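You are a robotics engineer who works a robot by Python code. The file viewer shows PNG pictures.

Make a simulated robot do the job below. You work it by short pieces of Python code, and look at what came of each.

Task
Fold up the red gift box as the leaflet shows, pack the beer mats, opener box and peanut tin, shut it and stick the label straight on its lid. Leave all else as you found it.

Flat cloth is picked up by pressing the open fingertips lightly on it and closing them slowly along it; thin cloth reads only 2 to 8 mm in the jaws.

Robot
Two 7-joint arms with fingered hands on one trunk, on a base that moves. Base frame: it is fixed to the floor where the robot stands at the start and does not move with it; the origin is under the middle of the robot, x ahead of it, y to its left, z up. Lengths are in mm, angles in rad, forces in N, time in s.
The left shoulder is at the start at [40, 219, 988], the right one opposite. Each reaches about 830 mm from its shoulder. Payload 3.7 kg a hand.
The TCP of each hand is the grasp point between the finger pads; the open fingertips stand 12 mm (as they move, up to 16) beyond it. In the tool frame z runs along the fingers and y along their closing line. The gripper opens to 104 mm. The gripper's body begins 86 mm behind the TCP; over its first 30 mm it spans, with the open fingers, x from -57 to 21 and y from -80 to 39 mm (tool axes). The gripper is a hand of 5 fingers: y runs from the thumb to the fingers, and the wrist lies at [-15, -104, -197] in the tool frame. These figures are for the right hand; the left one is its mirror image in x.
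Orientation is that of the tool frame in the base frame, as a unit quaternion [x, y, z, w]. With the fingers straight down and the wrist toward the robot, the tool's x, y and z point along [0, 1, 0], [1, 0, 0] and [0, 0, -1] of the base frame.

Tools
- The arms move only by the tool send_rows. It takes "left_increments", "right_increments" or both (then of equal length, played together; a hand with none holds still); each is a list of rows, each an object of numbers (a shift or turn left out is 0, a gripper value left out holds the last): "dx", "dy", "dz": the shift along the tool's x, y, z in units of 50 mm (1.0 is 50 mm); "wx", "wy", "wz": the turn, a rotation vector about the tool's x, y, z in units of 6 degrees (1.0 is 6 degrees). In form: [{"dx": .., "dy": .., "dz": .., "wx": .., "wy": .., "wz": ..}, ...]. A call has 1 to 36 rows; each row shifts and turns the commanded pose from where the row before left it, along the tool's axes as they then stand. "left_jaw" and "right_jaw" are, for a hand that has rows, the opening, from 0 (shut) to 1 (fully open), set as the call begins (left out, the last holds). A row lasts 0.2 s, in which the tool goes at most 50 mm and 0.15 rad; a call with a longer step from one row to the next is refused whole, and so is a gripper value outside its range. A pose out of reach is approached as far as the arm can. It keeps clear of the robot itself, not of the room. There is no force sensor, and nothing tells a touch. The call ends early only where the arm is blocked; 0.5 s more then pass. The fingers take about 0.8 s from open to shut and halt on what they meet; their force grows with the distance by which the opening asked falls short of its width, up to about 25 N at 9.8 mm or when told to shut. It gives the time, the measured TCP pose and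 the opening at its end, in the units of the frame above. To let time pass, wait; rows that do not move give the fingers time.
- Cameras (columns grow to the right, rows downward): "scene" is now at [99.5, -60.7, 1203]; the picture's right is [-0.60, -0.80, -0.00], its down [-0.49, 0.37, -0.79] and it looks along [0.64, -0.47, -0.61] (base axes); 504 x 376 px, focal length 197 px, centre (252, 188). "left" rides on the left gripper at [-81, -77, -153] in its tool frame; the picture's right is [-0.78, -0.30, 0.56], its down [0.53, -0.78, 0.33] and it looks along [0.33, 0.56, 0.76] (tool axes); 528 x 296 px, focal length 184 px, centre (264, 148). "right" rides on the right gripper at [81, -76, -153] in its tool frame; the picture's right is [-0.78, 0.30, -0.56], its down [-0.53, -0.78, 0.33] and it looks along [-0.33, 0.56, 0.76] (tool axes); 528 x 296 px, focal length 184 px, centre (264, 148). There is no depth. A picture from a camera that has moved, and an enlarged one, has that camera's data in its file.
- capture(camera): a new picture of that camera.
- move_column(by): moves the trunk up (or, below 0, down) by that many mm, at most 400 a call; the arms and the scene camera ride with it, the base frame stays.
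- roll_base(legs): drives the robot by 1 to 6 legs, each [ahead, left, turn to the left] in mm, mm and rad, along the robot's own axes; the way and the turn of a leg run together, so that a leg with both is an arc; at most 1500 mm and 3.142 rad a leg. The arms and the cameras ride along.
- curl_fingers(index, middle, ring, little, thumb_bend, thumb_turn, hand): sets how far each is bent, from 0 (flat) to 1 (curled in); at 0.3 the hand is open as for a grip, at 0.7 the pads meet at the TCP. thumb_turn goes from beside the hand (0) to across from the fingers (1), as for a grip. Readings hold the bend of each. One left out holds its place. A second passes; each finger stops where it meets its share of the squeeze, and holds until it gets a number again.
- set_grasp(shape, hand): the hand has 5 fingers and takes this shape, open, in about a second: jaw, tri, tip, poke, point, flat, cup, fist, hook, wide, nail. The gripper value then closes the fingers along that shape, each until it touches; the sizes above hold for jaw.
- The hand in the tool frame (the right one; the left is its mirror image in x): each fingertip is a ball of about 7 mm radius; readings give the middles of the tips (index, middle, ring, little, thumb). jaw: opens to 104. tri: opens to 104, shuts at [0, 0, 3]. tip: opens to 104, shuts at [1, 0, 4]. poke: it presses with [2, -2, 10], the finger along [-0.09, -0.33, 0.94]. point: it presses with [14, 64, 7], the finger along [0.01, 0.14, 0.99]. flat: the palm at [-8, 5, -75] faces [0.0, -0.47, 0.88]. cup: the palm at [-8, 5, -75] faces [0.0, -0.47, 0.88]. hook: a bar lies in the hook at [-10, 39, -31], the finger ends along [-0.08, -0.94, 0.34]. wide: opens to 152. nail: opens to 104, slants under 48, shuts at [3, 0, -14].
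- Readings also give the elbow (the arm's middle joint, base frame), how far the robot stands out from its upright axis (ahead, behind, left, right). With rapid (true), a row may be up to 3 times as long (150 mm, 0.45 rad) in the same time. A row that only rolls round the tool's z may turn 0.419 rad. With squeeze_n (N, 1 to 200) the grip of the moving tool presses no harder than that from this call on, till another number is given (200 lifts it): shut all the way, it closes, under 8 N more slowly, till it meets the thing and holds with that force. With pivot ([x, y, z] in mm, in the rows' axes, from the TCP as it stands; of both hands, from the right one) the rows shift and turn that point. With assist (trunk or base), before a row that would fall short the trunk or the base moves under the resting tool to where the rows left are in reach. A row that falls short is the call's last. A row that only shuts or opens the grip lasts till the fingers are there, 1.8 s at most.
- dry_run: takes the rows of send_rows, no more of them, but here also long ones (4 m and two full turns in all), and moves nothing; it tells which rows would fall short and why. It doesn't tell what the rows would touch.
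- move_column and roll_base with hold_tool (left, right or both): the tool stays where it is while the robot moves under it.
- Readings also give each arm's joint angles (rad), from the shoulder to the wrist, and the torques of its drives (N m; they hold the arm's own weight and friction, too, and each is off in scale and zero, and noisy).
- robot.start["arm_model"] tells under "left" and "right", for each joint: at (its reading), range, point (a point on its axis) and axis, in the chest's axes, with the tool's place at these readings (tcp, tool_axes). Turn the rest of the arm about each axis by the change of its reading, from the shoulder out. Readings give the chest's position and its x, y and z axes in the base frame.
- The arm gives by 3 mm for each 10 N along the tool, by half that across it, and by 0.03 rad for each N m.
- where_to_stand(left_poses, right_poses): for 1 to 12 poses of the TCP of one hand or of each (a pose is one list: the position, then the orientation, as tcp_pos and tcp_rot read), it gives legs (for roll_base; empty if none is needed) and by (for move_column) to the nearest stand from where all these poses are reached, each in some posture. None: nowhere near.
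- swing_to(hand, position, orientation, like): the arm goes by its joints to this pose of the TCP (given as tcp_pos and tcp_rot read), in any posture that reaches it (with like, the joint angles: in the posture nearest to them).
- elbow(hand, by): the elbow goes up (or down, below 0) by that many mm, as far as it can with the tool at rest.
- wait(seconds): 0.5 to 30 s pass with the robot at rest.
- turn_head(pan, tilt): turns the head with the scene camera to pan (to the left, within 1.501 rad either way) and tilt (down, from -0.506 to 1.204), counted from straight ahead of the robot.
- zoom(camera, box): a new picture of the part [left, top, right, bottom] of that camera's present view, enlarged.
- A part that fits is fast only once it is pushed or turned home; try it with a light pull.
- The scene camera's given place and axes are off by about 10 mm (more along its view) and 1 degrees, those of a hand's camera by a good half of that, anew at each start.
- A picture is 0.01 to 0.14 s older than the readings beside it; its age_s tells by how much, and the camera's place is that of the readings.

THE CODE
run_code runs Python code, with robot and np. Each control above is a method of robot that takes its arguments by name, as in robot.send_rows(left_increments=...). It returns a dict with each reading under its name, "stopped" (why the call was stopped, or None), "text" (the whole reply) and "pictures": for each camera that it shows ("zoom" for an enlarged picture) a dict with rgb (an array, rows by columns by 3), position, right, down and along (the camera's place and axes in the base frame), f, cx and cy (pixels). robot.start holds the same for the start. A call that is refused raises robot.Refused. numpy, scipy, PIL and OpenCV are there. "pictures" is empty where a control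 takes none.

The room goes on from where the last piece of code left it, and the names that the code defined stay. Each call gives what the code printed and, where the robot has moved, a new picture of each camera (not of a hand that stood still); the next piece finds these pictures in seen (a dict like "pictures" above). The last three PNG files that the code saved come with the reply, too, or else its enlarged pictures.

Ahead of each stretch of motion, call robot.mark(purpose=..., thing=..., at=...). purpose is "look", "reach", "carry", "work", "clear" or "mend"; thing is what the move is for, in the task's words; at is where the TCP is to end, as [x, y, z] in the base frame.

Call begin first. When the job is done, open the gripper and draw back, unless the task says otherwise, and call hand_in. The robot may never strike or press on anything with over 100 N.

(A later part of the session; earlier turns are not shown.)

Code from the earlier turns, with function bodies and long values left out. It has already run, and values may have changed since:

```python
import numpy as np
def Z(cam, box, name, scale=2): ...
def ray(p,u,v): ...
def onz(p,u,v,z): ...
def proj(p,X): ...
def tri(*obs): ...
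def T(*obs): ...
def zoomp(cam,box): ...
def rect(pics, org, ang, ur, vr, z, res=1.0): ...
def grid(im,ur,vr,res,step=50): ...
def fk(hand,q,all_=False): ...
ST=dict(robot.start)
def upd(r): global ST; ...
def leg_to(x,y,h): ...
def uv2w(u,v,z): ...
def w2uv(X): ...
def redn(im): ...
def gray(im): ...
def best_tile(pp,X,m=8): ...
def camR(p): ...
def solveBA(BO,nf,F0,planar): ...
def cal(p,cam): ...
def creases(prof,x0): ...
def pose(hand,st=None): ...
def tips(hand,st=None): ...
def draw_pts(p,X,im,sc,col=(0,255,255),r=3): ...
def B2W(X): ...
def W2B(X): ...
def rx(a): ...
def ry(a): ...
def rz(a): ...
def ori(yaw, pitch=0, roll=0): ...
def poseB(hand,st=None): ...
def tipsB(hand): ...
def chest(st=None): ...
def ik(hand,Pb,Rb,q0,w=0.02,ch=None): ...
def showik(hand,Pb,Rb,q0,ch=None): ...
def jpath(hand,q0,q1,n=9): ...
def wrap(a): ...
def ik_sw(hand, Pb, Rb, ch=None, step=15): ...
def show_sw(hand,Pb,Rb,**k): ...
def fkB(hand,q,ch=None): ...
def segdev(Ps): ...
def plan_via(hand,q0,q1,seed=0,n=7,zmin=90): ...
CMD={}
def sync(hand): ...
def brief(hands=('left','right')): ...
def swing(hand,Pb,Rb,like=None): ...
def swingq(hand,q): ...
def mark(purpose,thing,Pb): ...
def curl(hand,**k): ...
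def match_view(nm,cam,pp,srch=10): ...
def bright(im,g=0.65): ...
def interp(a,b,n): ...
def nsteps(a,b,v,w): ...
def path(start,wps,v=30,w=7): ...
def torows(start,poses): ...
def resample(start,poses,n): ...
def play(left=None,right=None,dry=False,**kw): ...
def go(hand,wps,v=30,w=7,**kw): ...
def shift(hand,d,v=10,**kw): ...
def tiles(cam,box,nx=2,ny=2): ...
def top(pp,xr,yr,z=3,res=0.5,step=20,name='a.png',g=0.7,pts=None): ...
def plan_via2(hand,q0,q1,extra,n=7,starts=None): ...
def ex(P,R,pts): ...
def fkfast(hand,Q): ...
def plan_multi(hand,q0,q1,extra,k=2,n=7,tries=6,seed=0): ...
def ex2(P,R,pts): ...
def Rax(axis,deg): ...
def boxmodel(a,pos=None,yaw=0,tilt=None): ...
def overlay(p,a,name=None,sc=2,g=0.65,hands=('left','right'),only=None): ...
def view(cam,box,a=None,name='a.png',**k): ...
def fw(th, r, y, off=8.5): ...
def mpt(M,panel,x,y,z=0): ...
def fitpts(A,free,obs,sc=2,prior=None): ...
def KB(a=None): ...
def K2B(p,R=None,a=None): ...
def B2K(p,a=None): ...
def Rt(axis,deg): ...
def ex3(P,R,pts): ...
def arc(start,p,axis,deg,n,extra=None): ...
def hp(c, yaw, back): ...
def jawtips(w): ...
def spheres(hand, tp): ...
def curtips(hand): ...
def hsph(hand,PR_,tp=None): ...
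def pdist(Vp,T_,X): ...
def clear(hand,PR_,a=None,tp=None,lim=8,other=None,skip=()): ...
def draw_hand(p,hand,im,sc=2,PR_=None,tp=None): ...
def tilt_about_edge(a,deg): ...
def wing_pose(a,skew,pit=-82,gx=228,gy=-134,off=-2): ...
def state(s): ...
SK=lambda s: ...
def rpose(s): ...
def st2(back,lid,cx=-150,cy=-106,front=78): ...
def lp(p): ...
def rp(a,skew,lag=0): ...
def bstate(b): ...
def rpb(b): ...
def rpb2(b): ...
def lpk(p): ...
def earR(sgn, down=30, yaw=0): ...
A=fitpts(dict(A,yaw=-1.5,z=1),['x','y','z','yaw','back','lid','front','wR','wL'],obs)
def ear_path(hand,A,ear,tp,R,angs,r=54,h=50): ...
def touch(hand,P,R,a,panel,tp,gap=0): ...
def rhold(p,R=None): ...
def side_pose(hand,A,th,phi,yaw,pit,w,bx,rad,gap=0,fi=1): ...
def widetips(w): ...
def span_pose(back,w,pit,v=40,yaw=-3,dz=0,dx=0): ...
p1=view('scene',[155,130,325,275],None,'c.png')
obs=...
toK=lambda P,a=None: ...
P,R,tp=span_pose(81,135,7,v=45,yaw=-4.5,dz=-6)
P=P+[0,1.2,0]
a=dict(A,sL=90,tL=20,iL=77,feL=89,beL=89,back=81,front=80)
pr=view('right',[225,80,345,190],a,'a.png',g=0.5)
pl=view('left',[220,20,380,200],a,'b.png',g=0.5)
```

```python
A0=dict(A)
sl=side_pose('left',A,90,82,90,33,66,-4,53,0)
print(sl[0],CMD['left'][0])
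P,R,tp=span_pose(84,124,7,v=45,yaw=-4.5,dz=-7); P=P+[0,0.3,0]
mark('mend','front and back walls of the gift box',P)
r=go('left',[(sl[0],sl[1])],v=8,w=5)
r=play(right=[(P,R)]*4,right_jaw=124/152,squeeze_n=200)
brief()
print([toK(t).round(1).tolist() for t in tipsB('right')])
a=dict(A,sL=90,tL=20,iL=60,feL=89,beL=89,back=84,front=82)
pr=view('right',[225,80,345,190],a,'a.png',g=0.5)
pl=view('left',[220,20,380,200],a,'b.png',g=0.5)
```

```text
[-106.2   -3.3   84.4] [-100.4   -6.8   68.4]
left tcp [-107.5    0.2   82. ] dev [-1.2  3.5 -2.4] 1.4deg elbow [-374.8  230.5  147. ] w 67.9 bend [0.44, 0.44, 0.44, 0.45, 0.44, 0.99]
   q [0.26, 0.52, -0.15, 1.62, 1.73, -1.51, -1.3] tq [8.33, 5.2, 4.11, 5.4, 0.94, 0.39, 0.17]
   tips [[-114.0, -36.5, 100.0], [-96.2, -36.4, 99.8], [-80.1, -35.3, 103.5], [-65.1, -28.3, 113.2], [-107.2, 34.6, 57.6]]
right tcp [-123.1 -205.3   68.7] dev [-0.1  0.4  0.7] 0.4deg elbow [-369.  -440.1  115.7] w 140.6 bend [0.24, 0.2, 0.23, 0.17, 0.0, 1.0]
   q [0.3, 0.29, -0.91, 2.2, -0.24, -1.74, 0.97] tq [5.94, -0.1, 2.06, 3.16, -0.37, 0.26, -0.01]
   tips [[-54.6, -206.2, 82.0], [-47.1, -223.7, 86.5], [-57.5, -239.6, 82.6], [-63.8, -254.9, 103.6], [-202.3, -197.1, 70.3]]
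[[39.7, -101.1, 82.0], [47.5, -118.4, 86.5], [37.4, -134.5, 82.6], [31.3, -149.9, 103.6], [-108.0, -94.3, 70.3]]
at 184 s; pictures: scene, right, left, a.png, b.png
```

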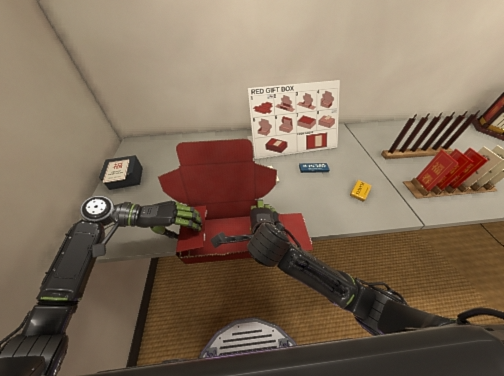

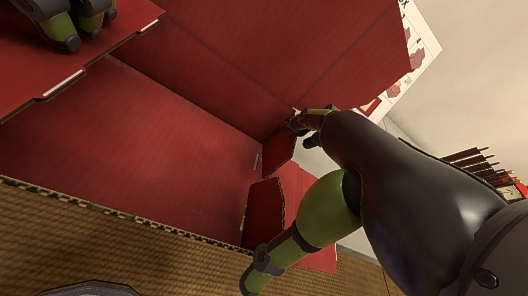

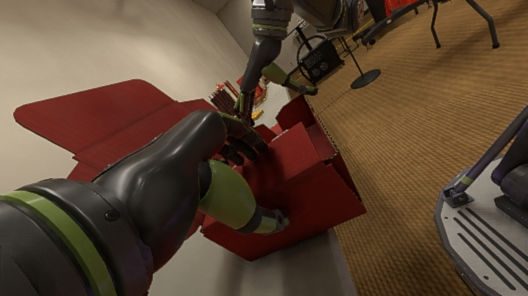

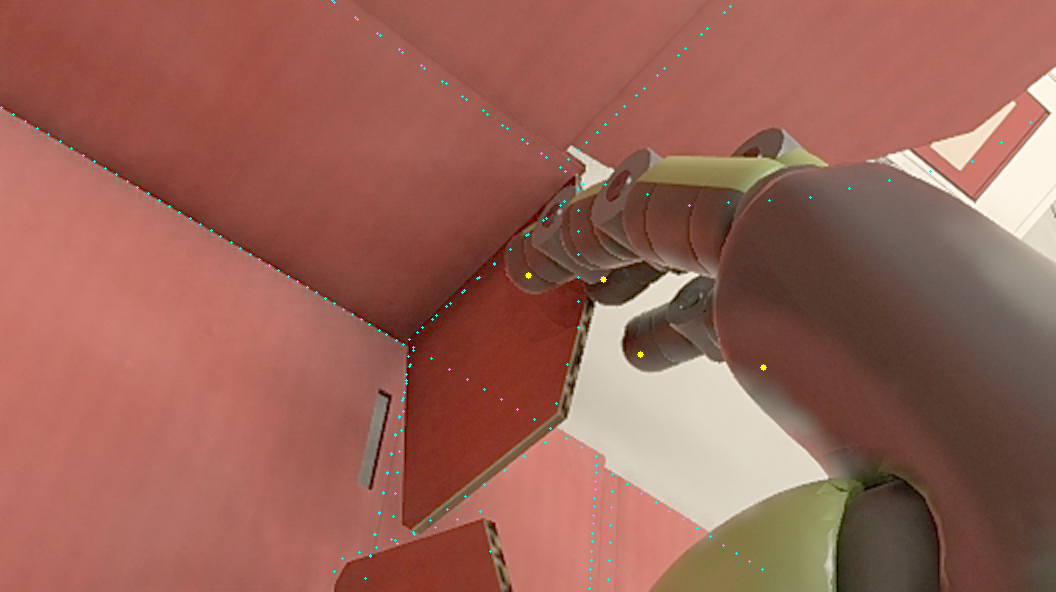

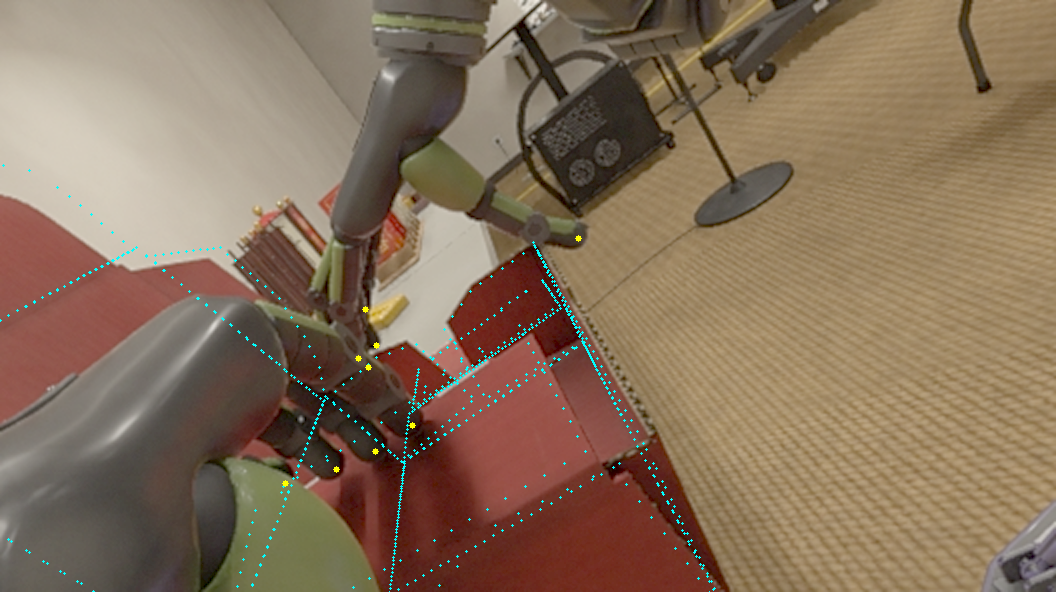

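```python
P,R,tp=span_pose(89,106,7,v=45,yaw=-4.5,dz=-7); P=P+[0,0.3,0]
print(P,CMD['right'][0])
r=play(right=[(P,R)]*5,right_jaw=88/152)
brief()
print([toK(t).round(1).tolist() for t in tipsB('right')])
a=dict(A,sL=90,tL=20,iL=55,feL=89,beL=89,back=87,front=87)
pr=view('right',[225,80,345,190],a,'a.png',g=0.5)
pl=view('left',[220,20,380,200],a,'b.png',g=0.5)
p1=view('scene',[155,130,325,275],a,'c.png')
```

```text
[-121.1 -206.4   71.3] [-123.1 -205.7   68. ]
left tcp [-107.     0.2   81.7] dev [-0.8  3.4 -2.7] 1.4deg elbow [-375.2  227.9  146. ] w 67.9 bend [0.44, 0.44, 0.44, 0.45, 0.44, 0.99]
   q [0.26, 0.52, -0.15, 1.62, 1.73, -1.51, -1.3] tq [8.4, 5.54, 3.94, 5.42, 0.94, 0.32, 0.2]
   tips [[-113.5, -36.5, 99.7], [-95.7, -36.4, 99.5], [-79.6, -35.4, 103.2], [-64.6, -28.3, 112.9], [-106.7, 34.5, 57.3]]
right tcp [-121.1 -207.2   69.8] dev [ 0.  -0.8 -1.5] 0.5deg elbow [-368.2 -442.8  119.7] w 140.6 bend [0.25, 0.21, 0.23, 0.17, 0.0, 1.0]
   q [0.3, 0.29, -0.9, 2.21, -0.23, -1.74, 0.96] tq [7.47, -0.48, 2.76, 4.83, -0.6, 0.51, -0.02]
   tips [[-52.5, -208.1, 82.8], [-48.5, -225.3, 85.3], [-56.0, -242.1, 83.3], [-63.0, -256.2, 102.7], [-197.0, -199.7, 70.1]]
[[41.9, -103.0, 82.8], [46.2, -120.1, 85.3], [38.9, -137.0, 83.3], [32.2, -151.3, 102.7], [-102.7, -96.9, 70.1]]
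at 186 s; pictures: scene, right, a.png, b.png, c.png
```

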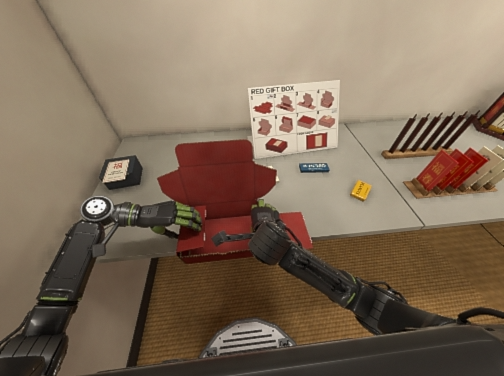

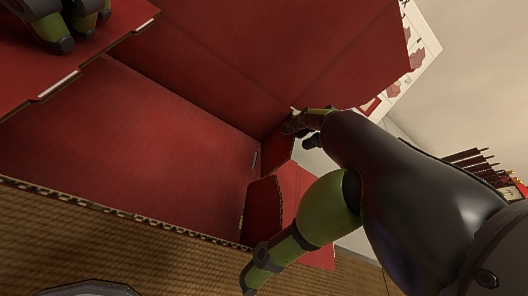

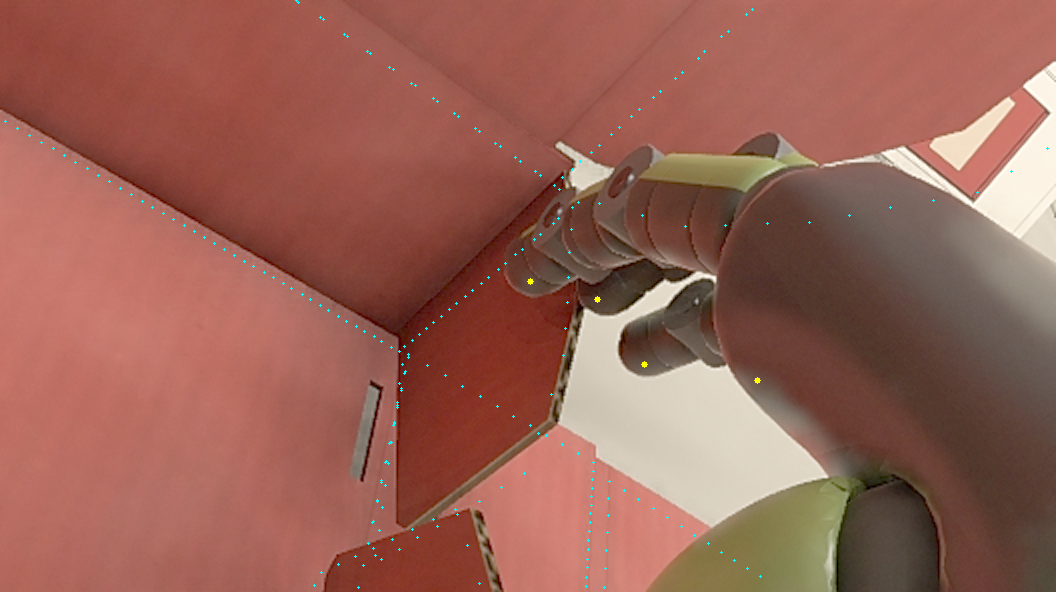

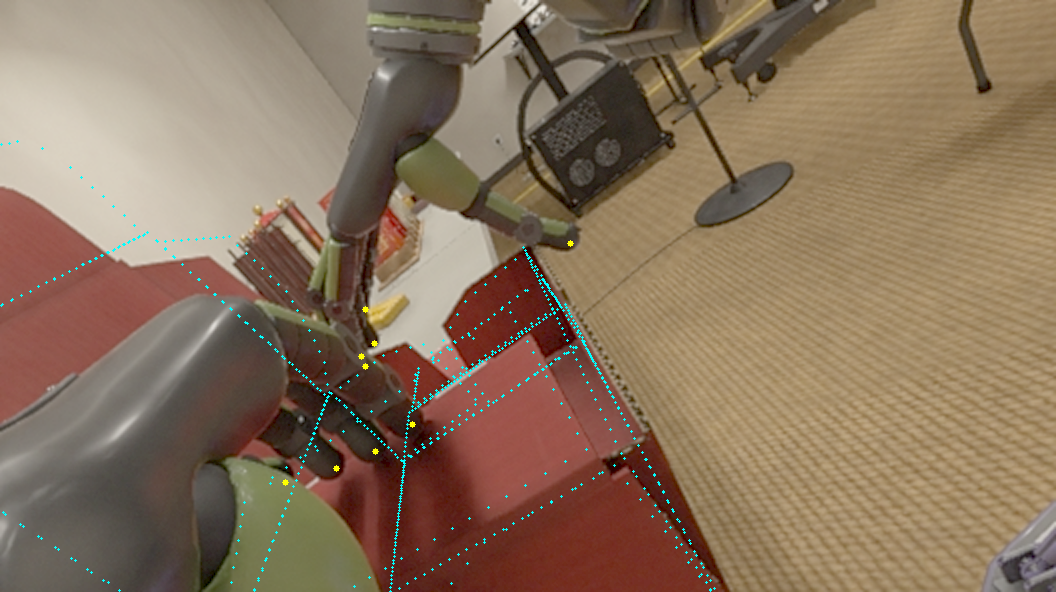

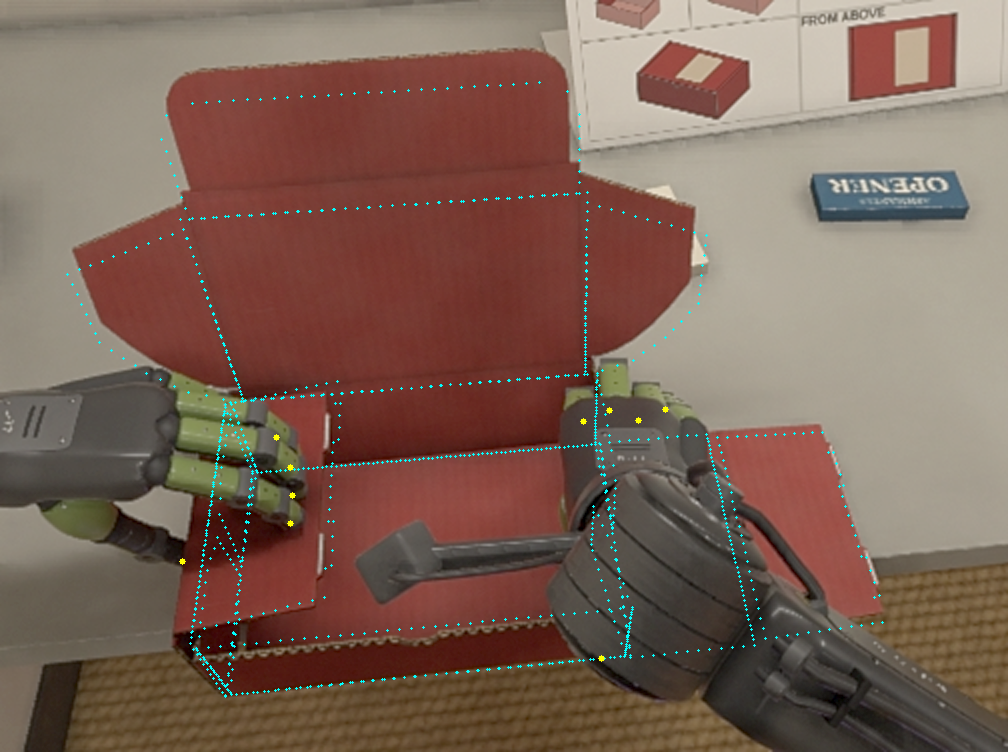

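```python
obs=[(p1,'iL',-70.5,278,314,607),(p1,'iL',70.5,278,324,396),(p1,'front',-152,116.5,194,657),(p1,'front',-76,116.5,226,694),(p1,'wR',272,-176,695,208),(p1,'wR',218,-176,692,284),(p1,'wL',218,176,101,323),(p1,'wL',272,176,73,250),(p1,'iR',70.5,-278,821,425),(p1,'iR',-70.5,-278,880,612),(p1,'sL',-77,196,174,637),
(pr,'base',76,-116.5,399,336),(pr,'beR',136,-188.5,555,423),(pr,'beR',79,-187,403,527),(pr,'feR',-135,-188.5,477,511),(pr,'back',153,-116.5,570,165),
(pl,'front',-152,116.5,648,434),(pl,'feR',-135,-188.5,445,326),(pl,'iL',-70.5,278,531,337),(pl,'sL',-77,196,622,468)]
a=fitpts(dict(A,sL=85,tL=30,iL=45,feL=89,beL=89,back=81,front=82),['x','y','yaw','front','back','sL','iL','beR','feR'],obs)
overlay(pr,a,'a.png'); overlay(pl,a,'b.png'); overlay(p1,a,'c.png')
print([toK(t,a).round(1).tolist() for t in tipsB('right')],[toK(t,a).round(1).tolist() for t in tipsB('left')])
print(ST['right_fingertips'])
```

```text
{'x': -90.8, 'y': -103.7, 'yaw': -0.2, 'front': 80.8, 'back': 80.9, 'sL': 83.1, 'iL': 60.4, 'beR': 85.8, 'feR': 99.1} res [0.9, 3.1, 3.6, 3.7, 0.5, 2.5, 1.3, 0.3, 2.3, 1.1, 4.5, 1.4, 0.1, 2.1, 0.7, 1.4, 1.5, 3.0, 3.1, 5.0]
[[38.6, -104.3, 82.8], [42.7, -121.5, 85.3], [35.2, -138.3, 83.3], [28.4, -152.5, 102.7], [-105.9, -96.4, 70.1]] [[-23.0, 67.1, 99.7], [-5.2, 67.3, 99.5], [10.9, 68.3, 103.2], [25.9, 75.5, 112.9], [-16.4, 138.2, 57.3]]
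[[6.0, 69.3, -5.0], [-10.7, 75.3, -6.9], [-28.2, 69.3, -5.6], [-42.9, 66.1, -25.6], [-0.2, -75.8, -9.1]]
at 186 s; pictures: a.png, b.png, c.png
```

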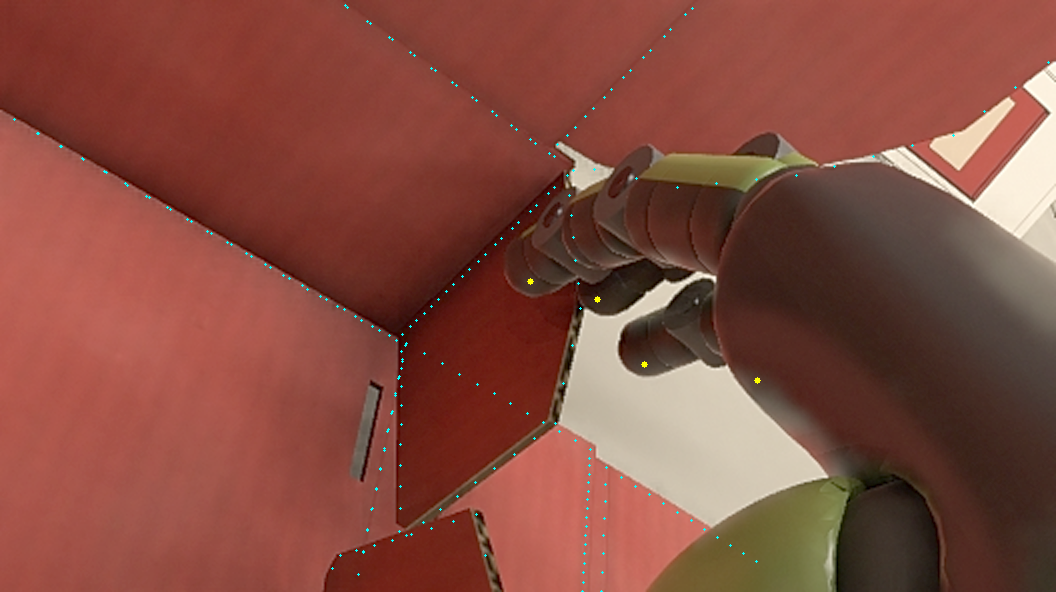

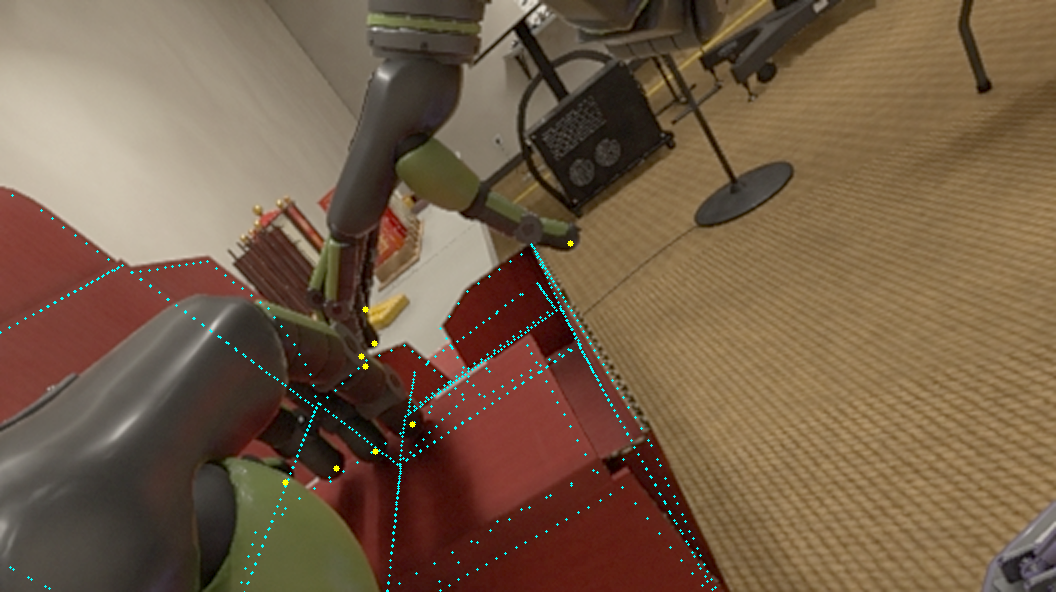

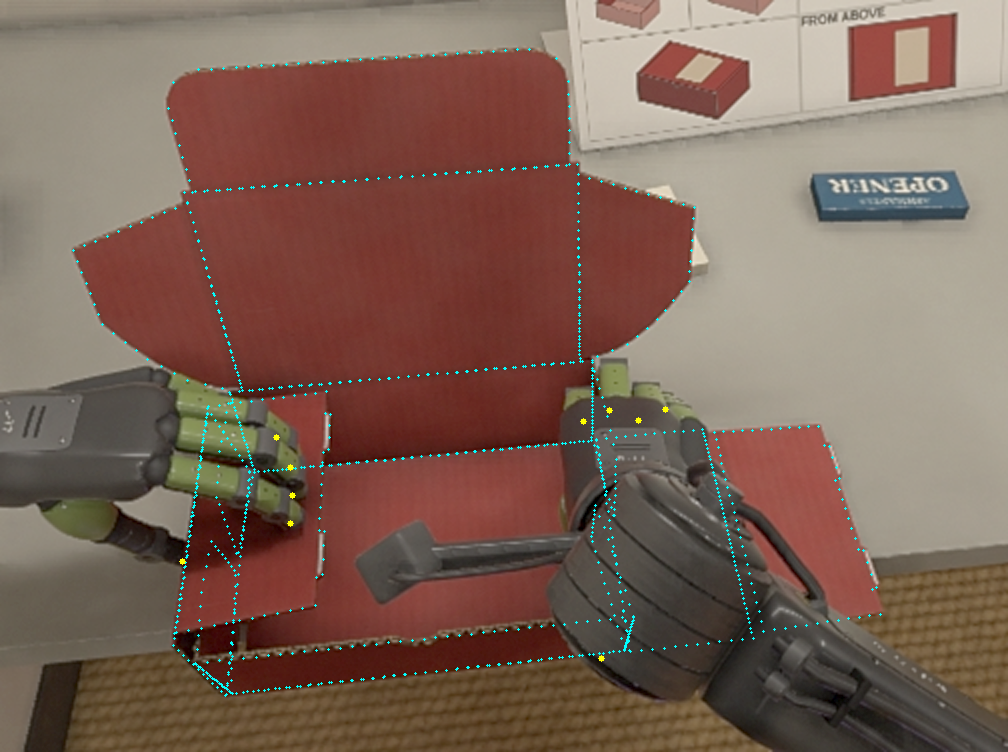

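```python
A.update(x=-90.8,y=-103.7,yaw=-0.2,front=81,back=81,beR=86,feR=99)
P=CMD['right'][0]+[0,2,0]; R=rz(A['yaw'])@ori(-4.5,9)
r=play(right=[(P,R)])
print(ST['right_fingertips'],ST['right_width'])
r=curl('right',middle=0.34,thumb_bend=0.35,thumb_turn=1.0)
brief(('right',)); print(ST['right_fingertips'])
print([toK(t).round(1).tolist() for t in tipsB('right')])
a=dict(A,sL=83,tL=30,iL=60,feL=89,beL=89,back=87,front=87)
pr=view('right',[225,80,345,190],a,'a.png',g=0.5)
pl=view('left',[220,20,380,200],a,'b.png',g=0.5)
p1=view('scene',[155,130,325,275],a,'c.png')
```

```text
[[6.0, 69.3, -5.0], [-10.7, 75.3, -6.9], [-28.2, 69.3, -5.6], [-42.9, 66.1, -25.6], [-0.2, -75.8, -9.1]] 140.6
right tcp [-122.3 -205.3   68.4] dev [-1.3 -0.9 -2.9] 0.5deg elbow [-369.3 -446.7  120.6] w 106.2 bend [0.25, 0.32, 0.23, 0.17, 0.36, 0.98]
   q [0.3, 0.31, -0.94, 2.21, -0.26, -1.72, 0.98] tq [7.47, -1.54, 2.75, 4.85, -0.56, 0.44, -0.03]
   tips [[-54.3, -205.2, 83.8], [-66.5, -220.9, 73.3], [-57.4, -239.3, 84.4], [-64.8, -253.3, 103.7], [-171.6, -199.6, 57.8]]
[[6.0, 69.3, -5.0], [-10.7, 57.1, 3.8], [-28.2, 69.3, -5.6], [-42.9, 66.1, -25.6], [1.4, -50.6, 3.0]]
[[36.8, -101.4, 83.8], [24.7, -117.1, 73.3], [33.9, -135.4, 84.4], [26.5, -149.5, 103.7], [-80.5, -96.2, 57.8]]
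at 188 s; pictures: scene, right, a.png, b.png, c.png
```

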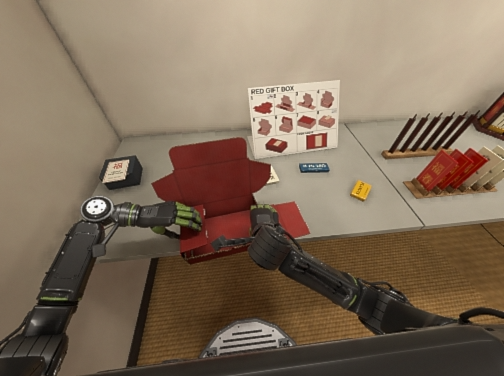

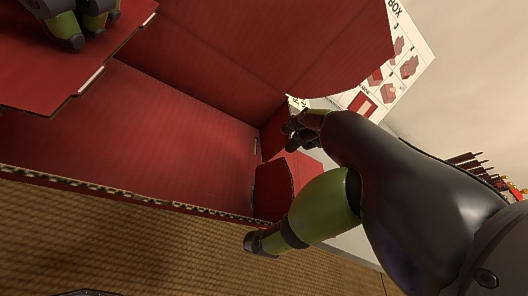

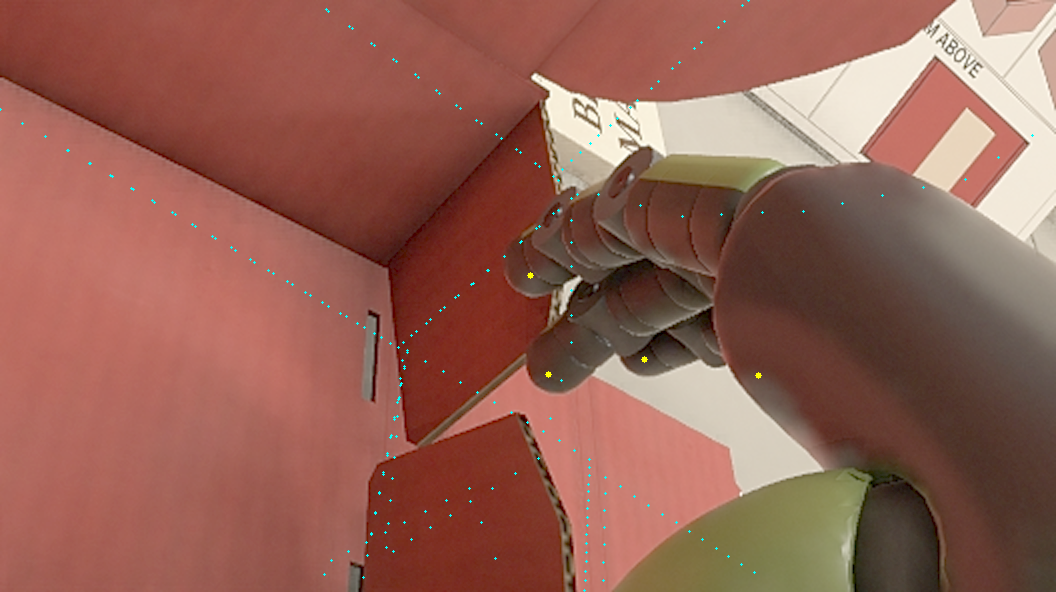

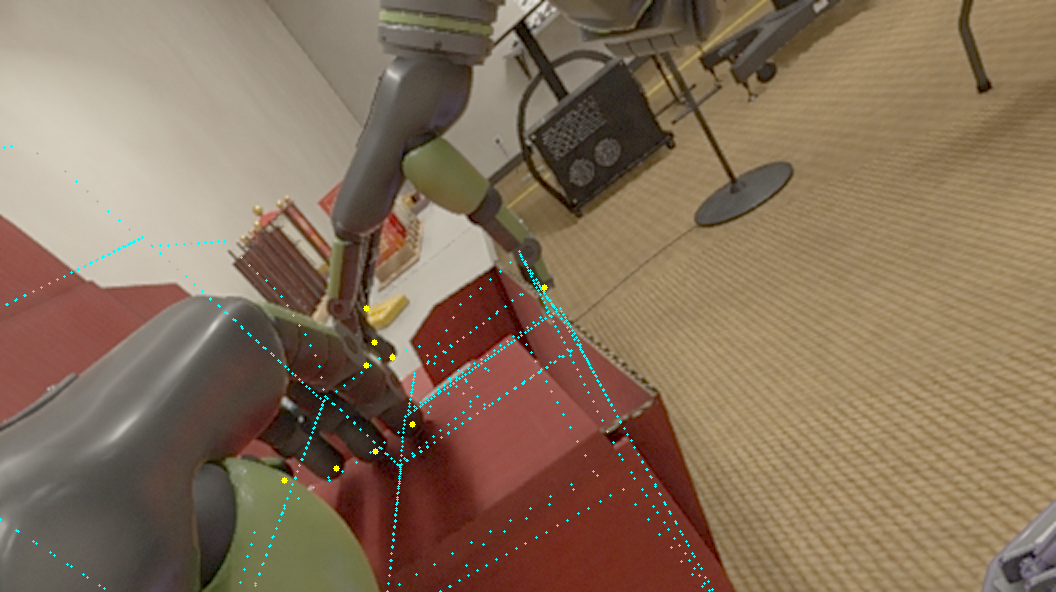

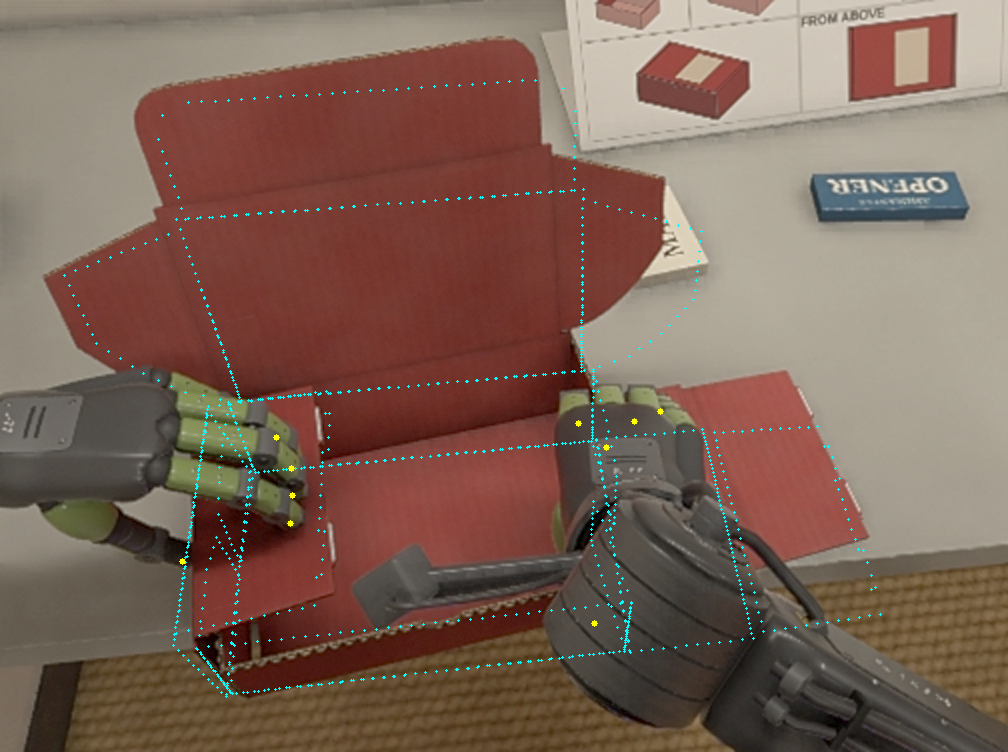

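```python
pr=view('right',[0,0,400,260],None,'a.png',g=0.55)
pl=view('left',[220,40,400,240],None,'b.png',g=0.55)
p1=view('scene',[145,130,315,275],None,'c.png')
```

```text
at 188 s; pictures: a.png, b.png, c.png
```

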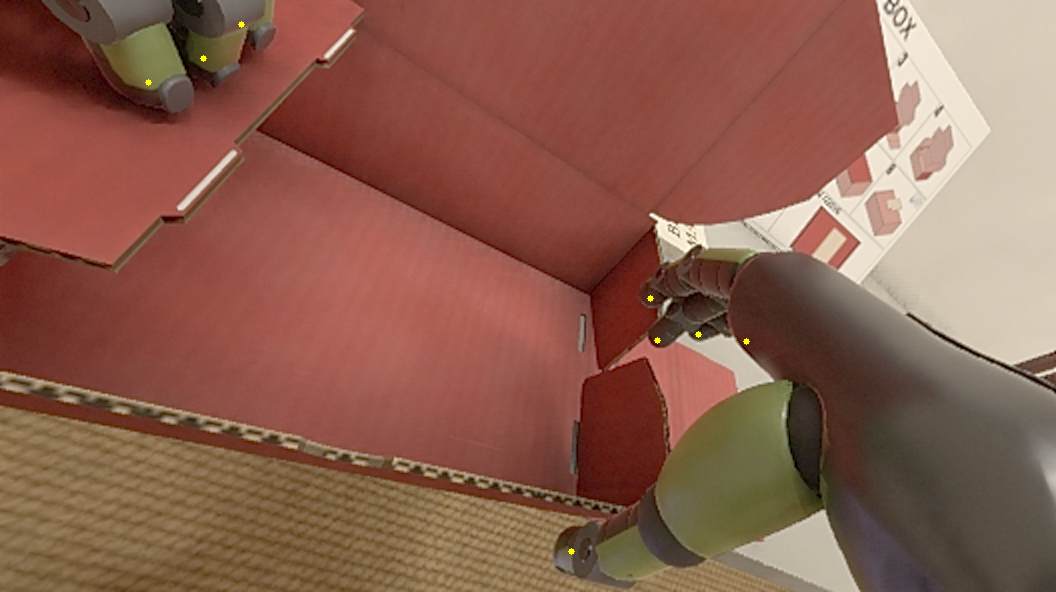

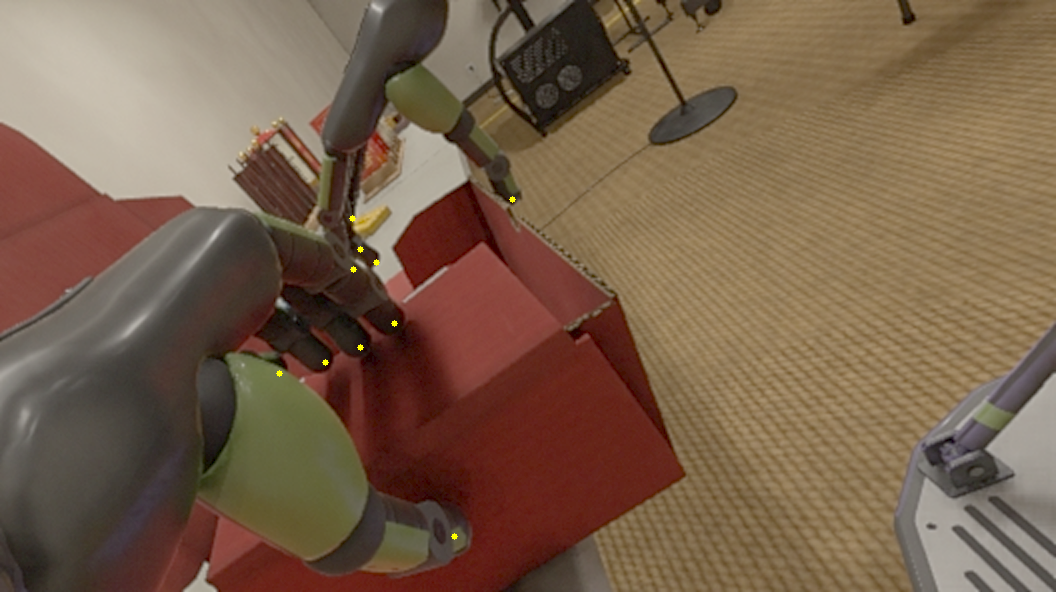

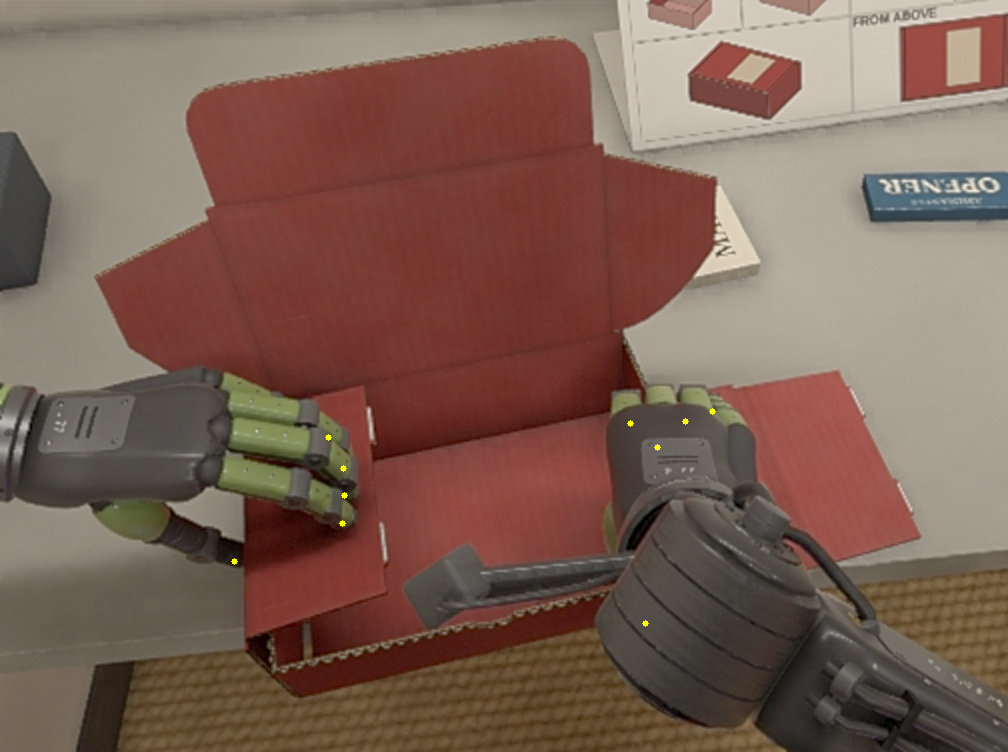

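```python
obs=[(p1,'iL',-70.5,278,385,594),(p1,'iL',70.5,278,363,387),(p1,'front',-152,116.5,273,672),(p1,'front',-76,116.5,298,696),(p1,'wR',272,-176,716,179),(p1,'wR',218,-176,713,250),(p1,'wL',218,176,128,347),(p1,'wL',272,176,96,277),(p1,'iR',70.5,-278,838,371),(p1,'iR',-70.5,-278,920,536),(p1,'sL',-77,196,246,640),(p1,'back',153,-116.5,622,331),
(pr,'base',76,-116.5,591,292),(pr,'beR',79,-187,603,370),(pr,'feR',-135,-188.5,647,357),(pr,'back',153,-116.5,656,222),(pr,'iL',-70.5,278,114,267),(pr,'iL',70.5,278,364,10),
(pl,'front',-152,116.5,614,296),(pl,'feR',-135,-188.5,394,247),(pl,'iL',-70.5,278,481,242),(pl,'sL',-77,196,583,335),(pl,'sL',-77,120,685,477),(pl,'sL',77,120,209,580)]
a=fitpts(dict(A,yaw=7,x=-80,sL=83,tL=20,iL=60,feL=85,beL=85,back=78,front=76),['x','y','yaw','front','back','sL','tL','iL','beR','feR'],obs)
overlay(pr,a,'a.png'); overlay(pl,a,'b.png'); overlay(p1,a,'c.png')
print([toK(t,a).round(1).tolist() for t in tipsB('right')],[toK(t,a).round(1).tolist() for t in tipsB('left')])
```

```text
{'x': -78.2, 'y': -104.8, 'yaw': 7.6, 'front': 76.7, 'back': 83.3, 'sL': 83.7, 'tL': 4.3, 'iL': 85.2, 'beR': 84.1, 'feR': 98.9} res [0.7, 1.1, 2.3, 4.3, 1.3, 1.2, 2.1, 0.4, 1.5, 2.0, 5.9, 1.5, 2.7, 1.4, 0.1, 1.3, 2.1, 1.4, 2.2, 2.0, 3.3, 3.7, 1.3, 74.0]
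[[10.4, -102.7, 83.8], [-3.7, -116.6, 73.3], [2.9, -136.0, 84.4], [-6.4, -149.0, 103.7], [-105.1, -81.7, 57.8]] [[-26.1, 72.2, 99.8], [-8.4, 70.0, 99.6], [7.7, 68.9, 103.2], [23.1, 73.8, 113.8], [-10.0, 141.8, 57.4]]
at 188 s; pictures: a.png, b.png, c.png
```

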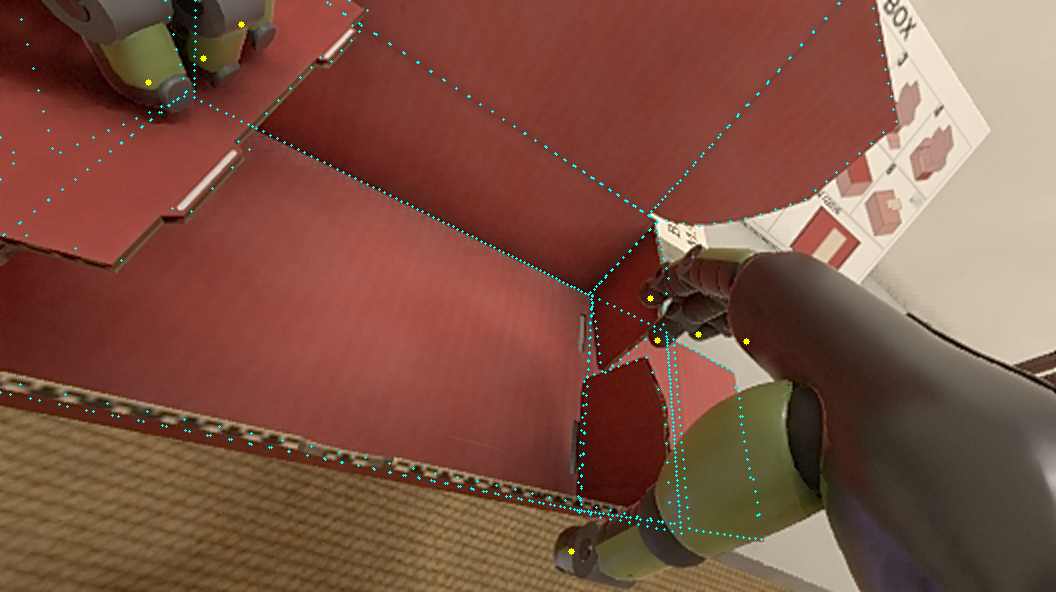

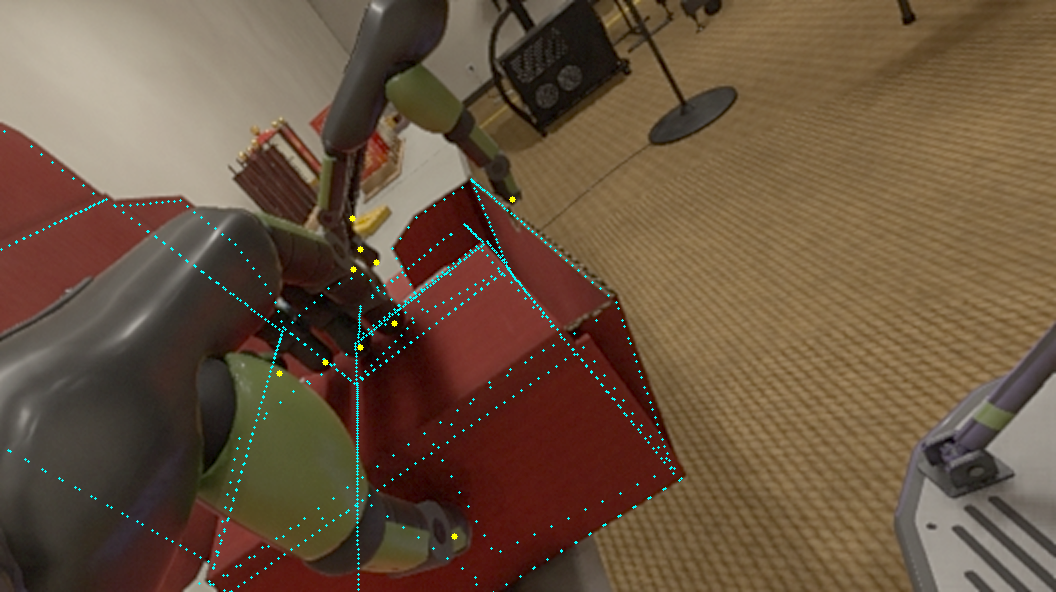

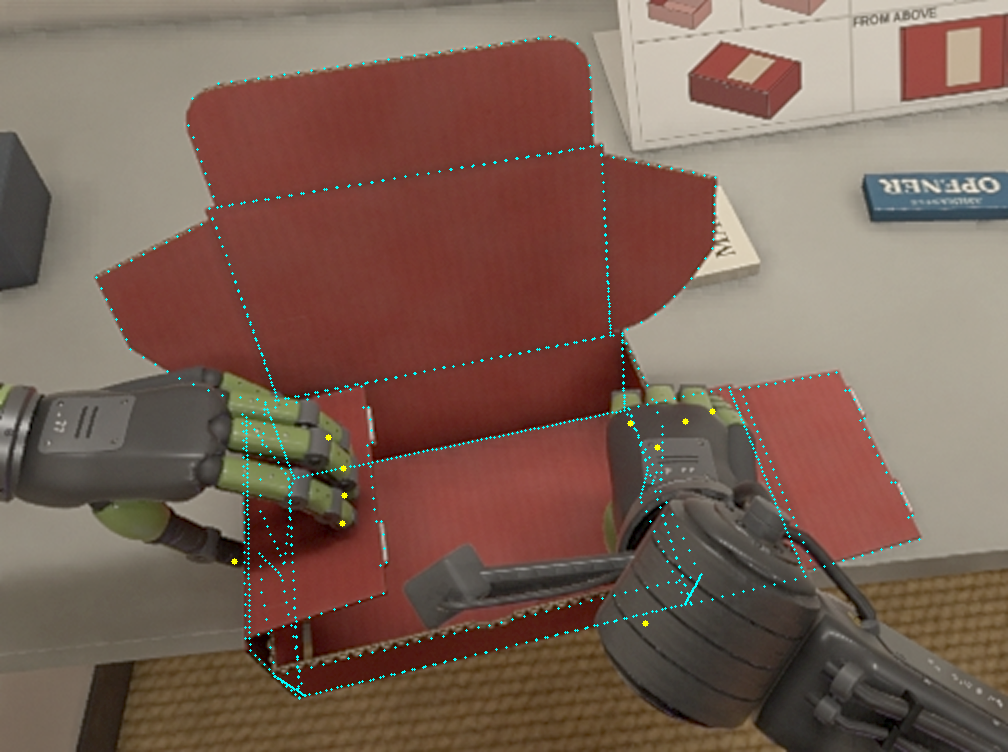

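```python
A.update(x=-78.2,y=-104.8,yaw=7.6,front=76.7,back=83.3,beR=84.1,feR=98.9)
def ears_pose(front,w,pit,v=40,dz=0,tp=None,yaw=0.5):
    a=dict(A,front=front); R=rz(A['yaw'])@ori(yaw,pit); tp=jawtips(w) if tp is None else tp
    X=mpt(boxmodel(a),'feR',-(76+71.4),-(116.5+v))+[0,0,7.5+dz]
    return X-R@tp[4],R,tp
P,R,tp=ears_pose(76.7,58,7,dz=7)
print(P,[toK(P+R@t).round(1).tolist() for t in tp])
P0,R0=CMD['right']
mark('mend','right ears of the gift box',P)
r=go('right',[(P0+[-2,0,36],R0)],v=20)
r=go('right',[(P+[0,0,9],R),(P,R,5)],v=10,w=4,right_jaw=58/152)
brief(('right',)); print(ST['right_fingertips'],ST['right_shape'])
print([toK(t).round(1).tolist() for t in tipsB('right')])
a=dict(A,sL=83.7,tL=4,iL=85,feL=85,beL=85)
pr=view('right',[200,80,340,250],a,'a.png',g=0.5)
p1=view('scene',[145,130,315,275],a,'c.png')
```

```text
[ -81.4 -216.2  105.9] [[18.6, -103.7, 104.0], [18.8, -120.7, 103.4], [19.4, -137.2, 107.5], [16.8, -152.3, 123.2], [-54.0, -110.3, 96.1]]
right tcp [ -80.6 -217.4  103.5] dev [ 0.8 -1.2 -2.4] 0.4deg elbow [-333.2 -470.9  144.2] w 70.8 bend [0.47, 0.48, 0.48, 0.48, 0.39, 0.98]
   q [0.43, 0.38, -0.78, 2.2, 0.09, -1.62, 0.75] tq [8.55, 0.23, 3.32, 4.65, -0.54, 0.54, 0.02]
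   tips [[-44.7, -207.1, 104.8], [-42.6, -222.7, 104.6], [-40.5, -239.1, 107.5], [-37.8, -255.5, 119.5], [-128.3, -223.9, 95.5]]
[[5.2, 36.9, 3.0], [-10.5, 36.8, 3.2], [-27.1, 36.9, 0.3], [-43.7, 38.7, -11.6], [0.1, -48.8, 2.4]] wide
[[19.7, -105.8, 104.8], [19.7, -121.5, 104.6], [19.6, -138.1, 107.5], [20.1, -154.7, 119.5], [-65.5, -111.5, 95.5]]
at 191 s; pictures: scene, right, a.png, c.png
```

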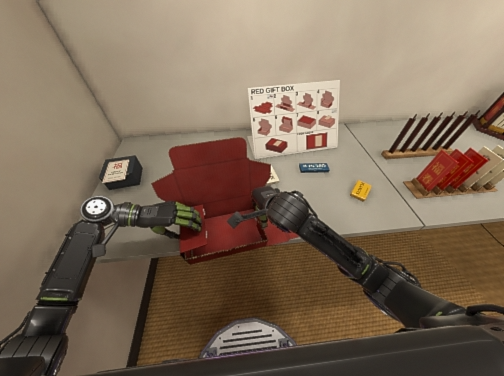

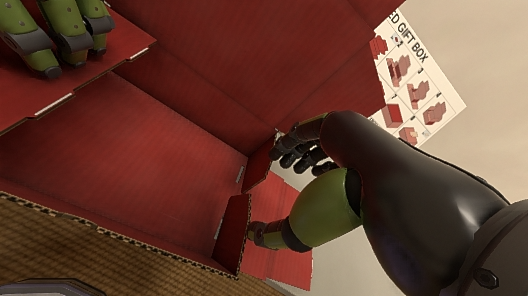

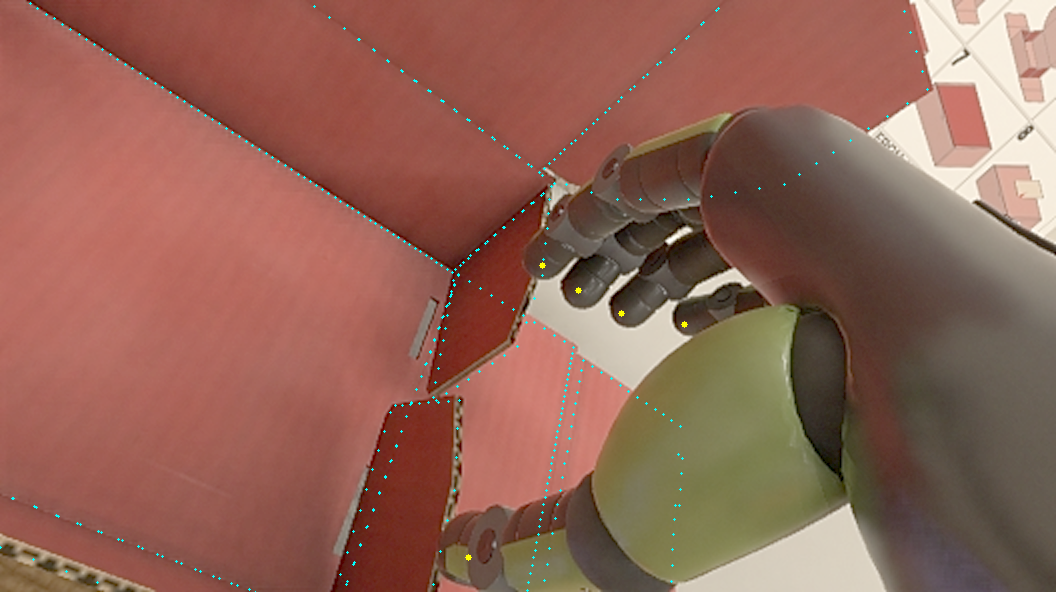

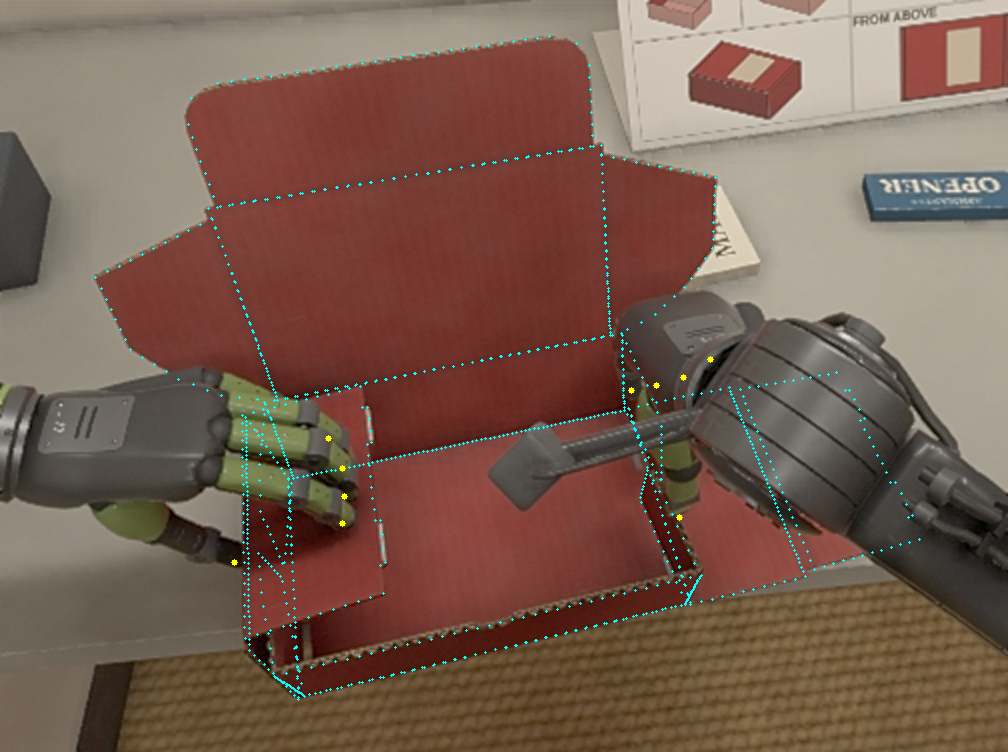

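```python
r=upd(robot.wait(seconds=0.8))
brief(('right',)); print(ST['right_fingertips'],ST['right_shape'])
print([toK(t).round(1).tolist() for t in tipsB('right')])
M=boxmodel(A)
for v in (30,40,46): print(v,toK(mpt(M,'feR',-147.4,-(116.5+v))).round(1),toK(mpt(M,'beR',147.4,-(116.5+v))).round(1))
pr=view('right',[200,170,320,290],a,'a.png',g=0.5)
```

```text
right tcp [ -80.7 -217.3  103.7] dev [ 0.7 -1.1 -2.2] 0.4deg elbow [-333.2 -470.9  144.2] w 57.9 bend [0.48, 0.48, 0.48, 0.48, 0.47, 1.0]
   q [0.43, 0.38, -0.78, 2.2, 0.09, -1.63, 0.75] tq [8.87, -0.29, 3.36, 4.47, -0.5, 0.57, 0.01]
   tips [[-45.6, -206.0, 103.5], [-42.7, -222.6, 104.8], [-40.6, -239.1, 107.7], [-37.9, -255.4, 119.7], [-116.6, -222.6, 96.6]]
[[6.3, 36.1, 4.4], [-10.5, 36.8, 3.2], [-27.1, 36.9, 0.3], [-43.7, 38.7, -11.6], [-0.3, -36.8, 2.9]] wide
[[18.9, -104.7, 103.5], [19.6, -121.5, 104.8], [19.5, -138.1, 107.7], [20.0, -154.6, 119.7], [-53.6, -111.7, 96.6]]
30 [ -63.6 -111.9   79.3] [  54.7 -119.6   77.4]
40 [ -54.  -110.3   81.6] [  44.8 -120.6   78.6]
46 [ -48.2 -109.4   82.9] [  38.9 -121.2   79.3]
at 191 s; pictures: scene, right, a.png
```

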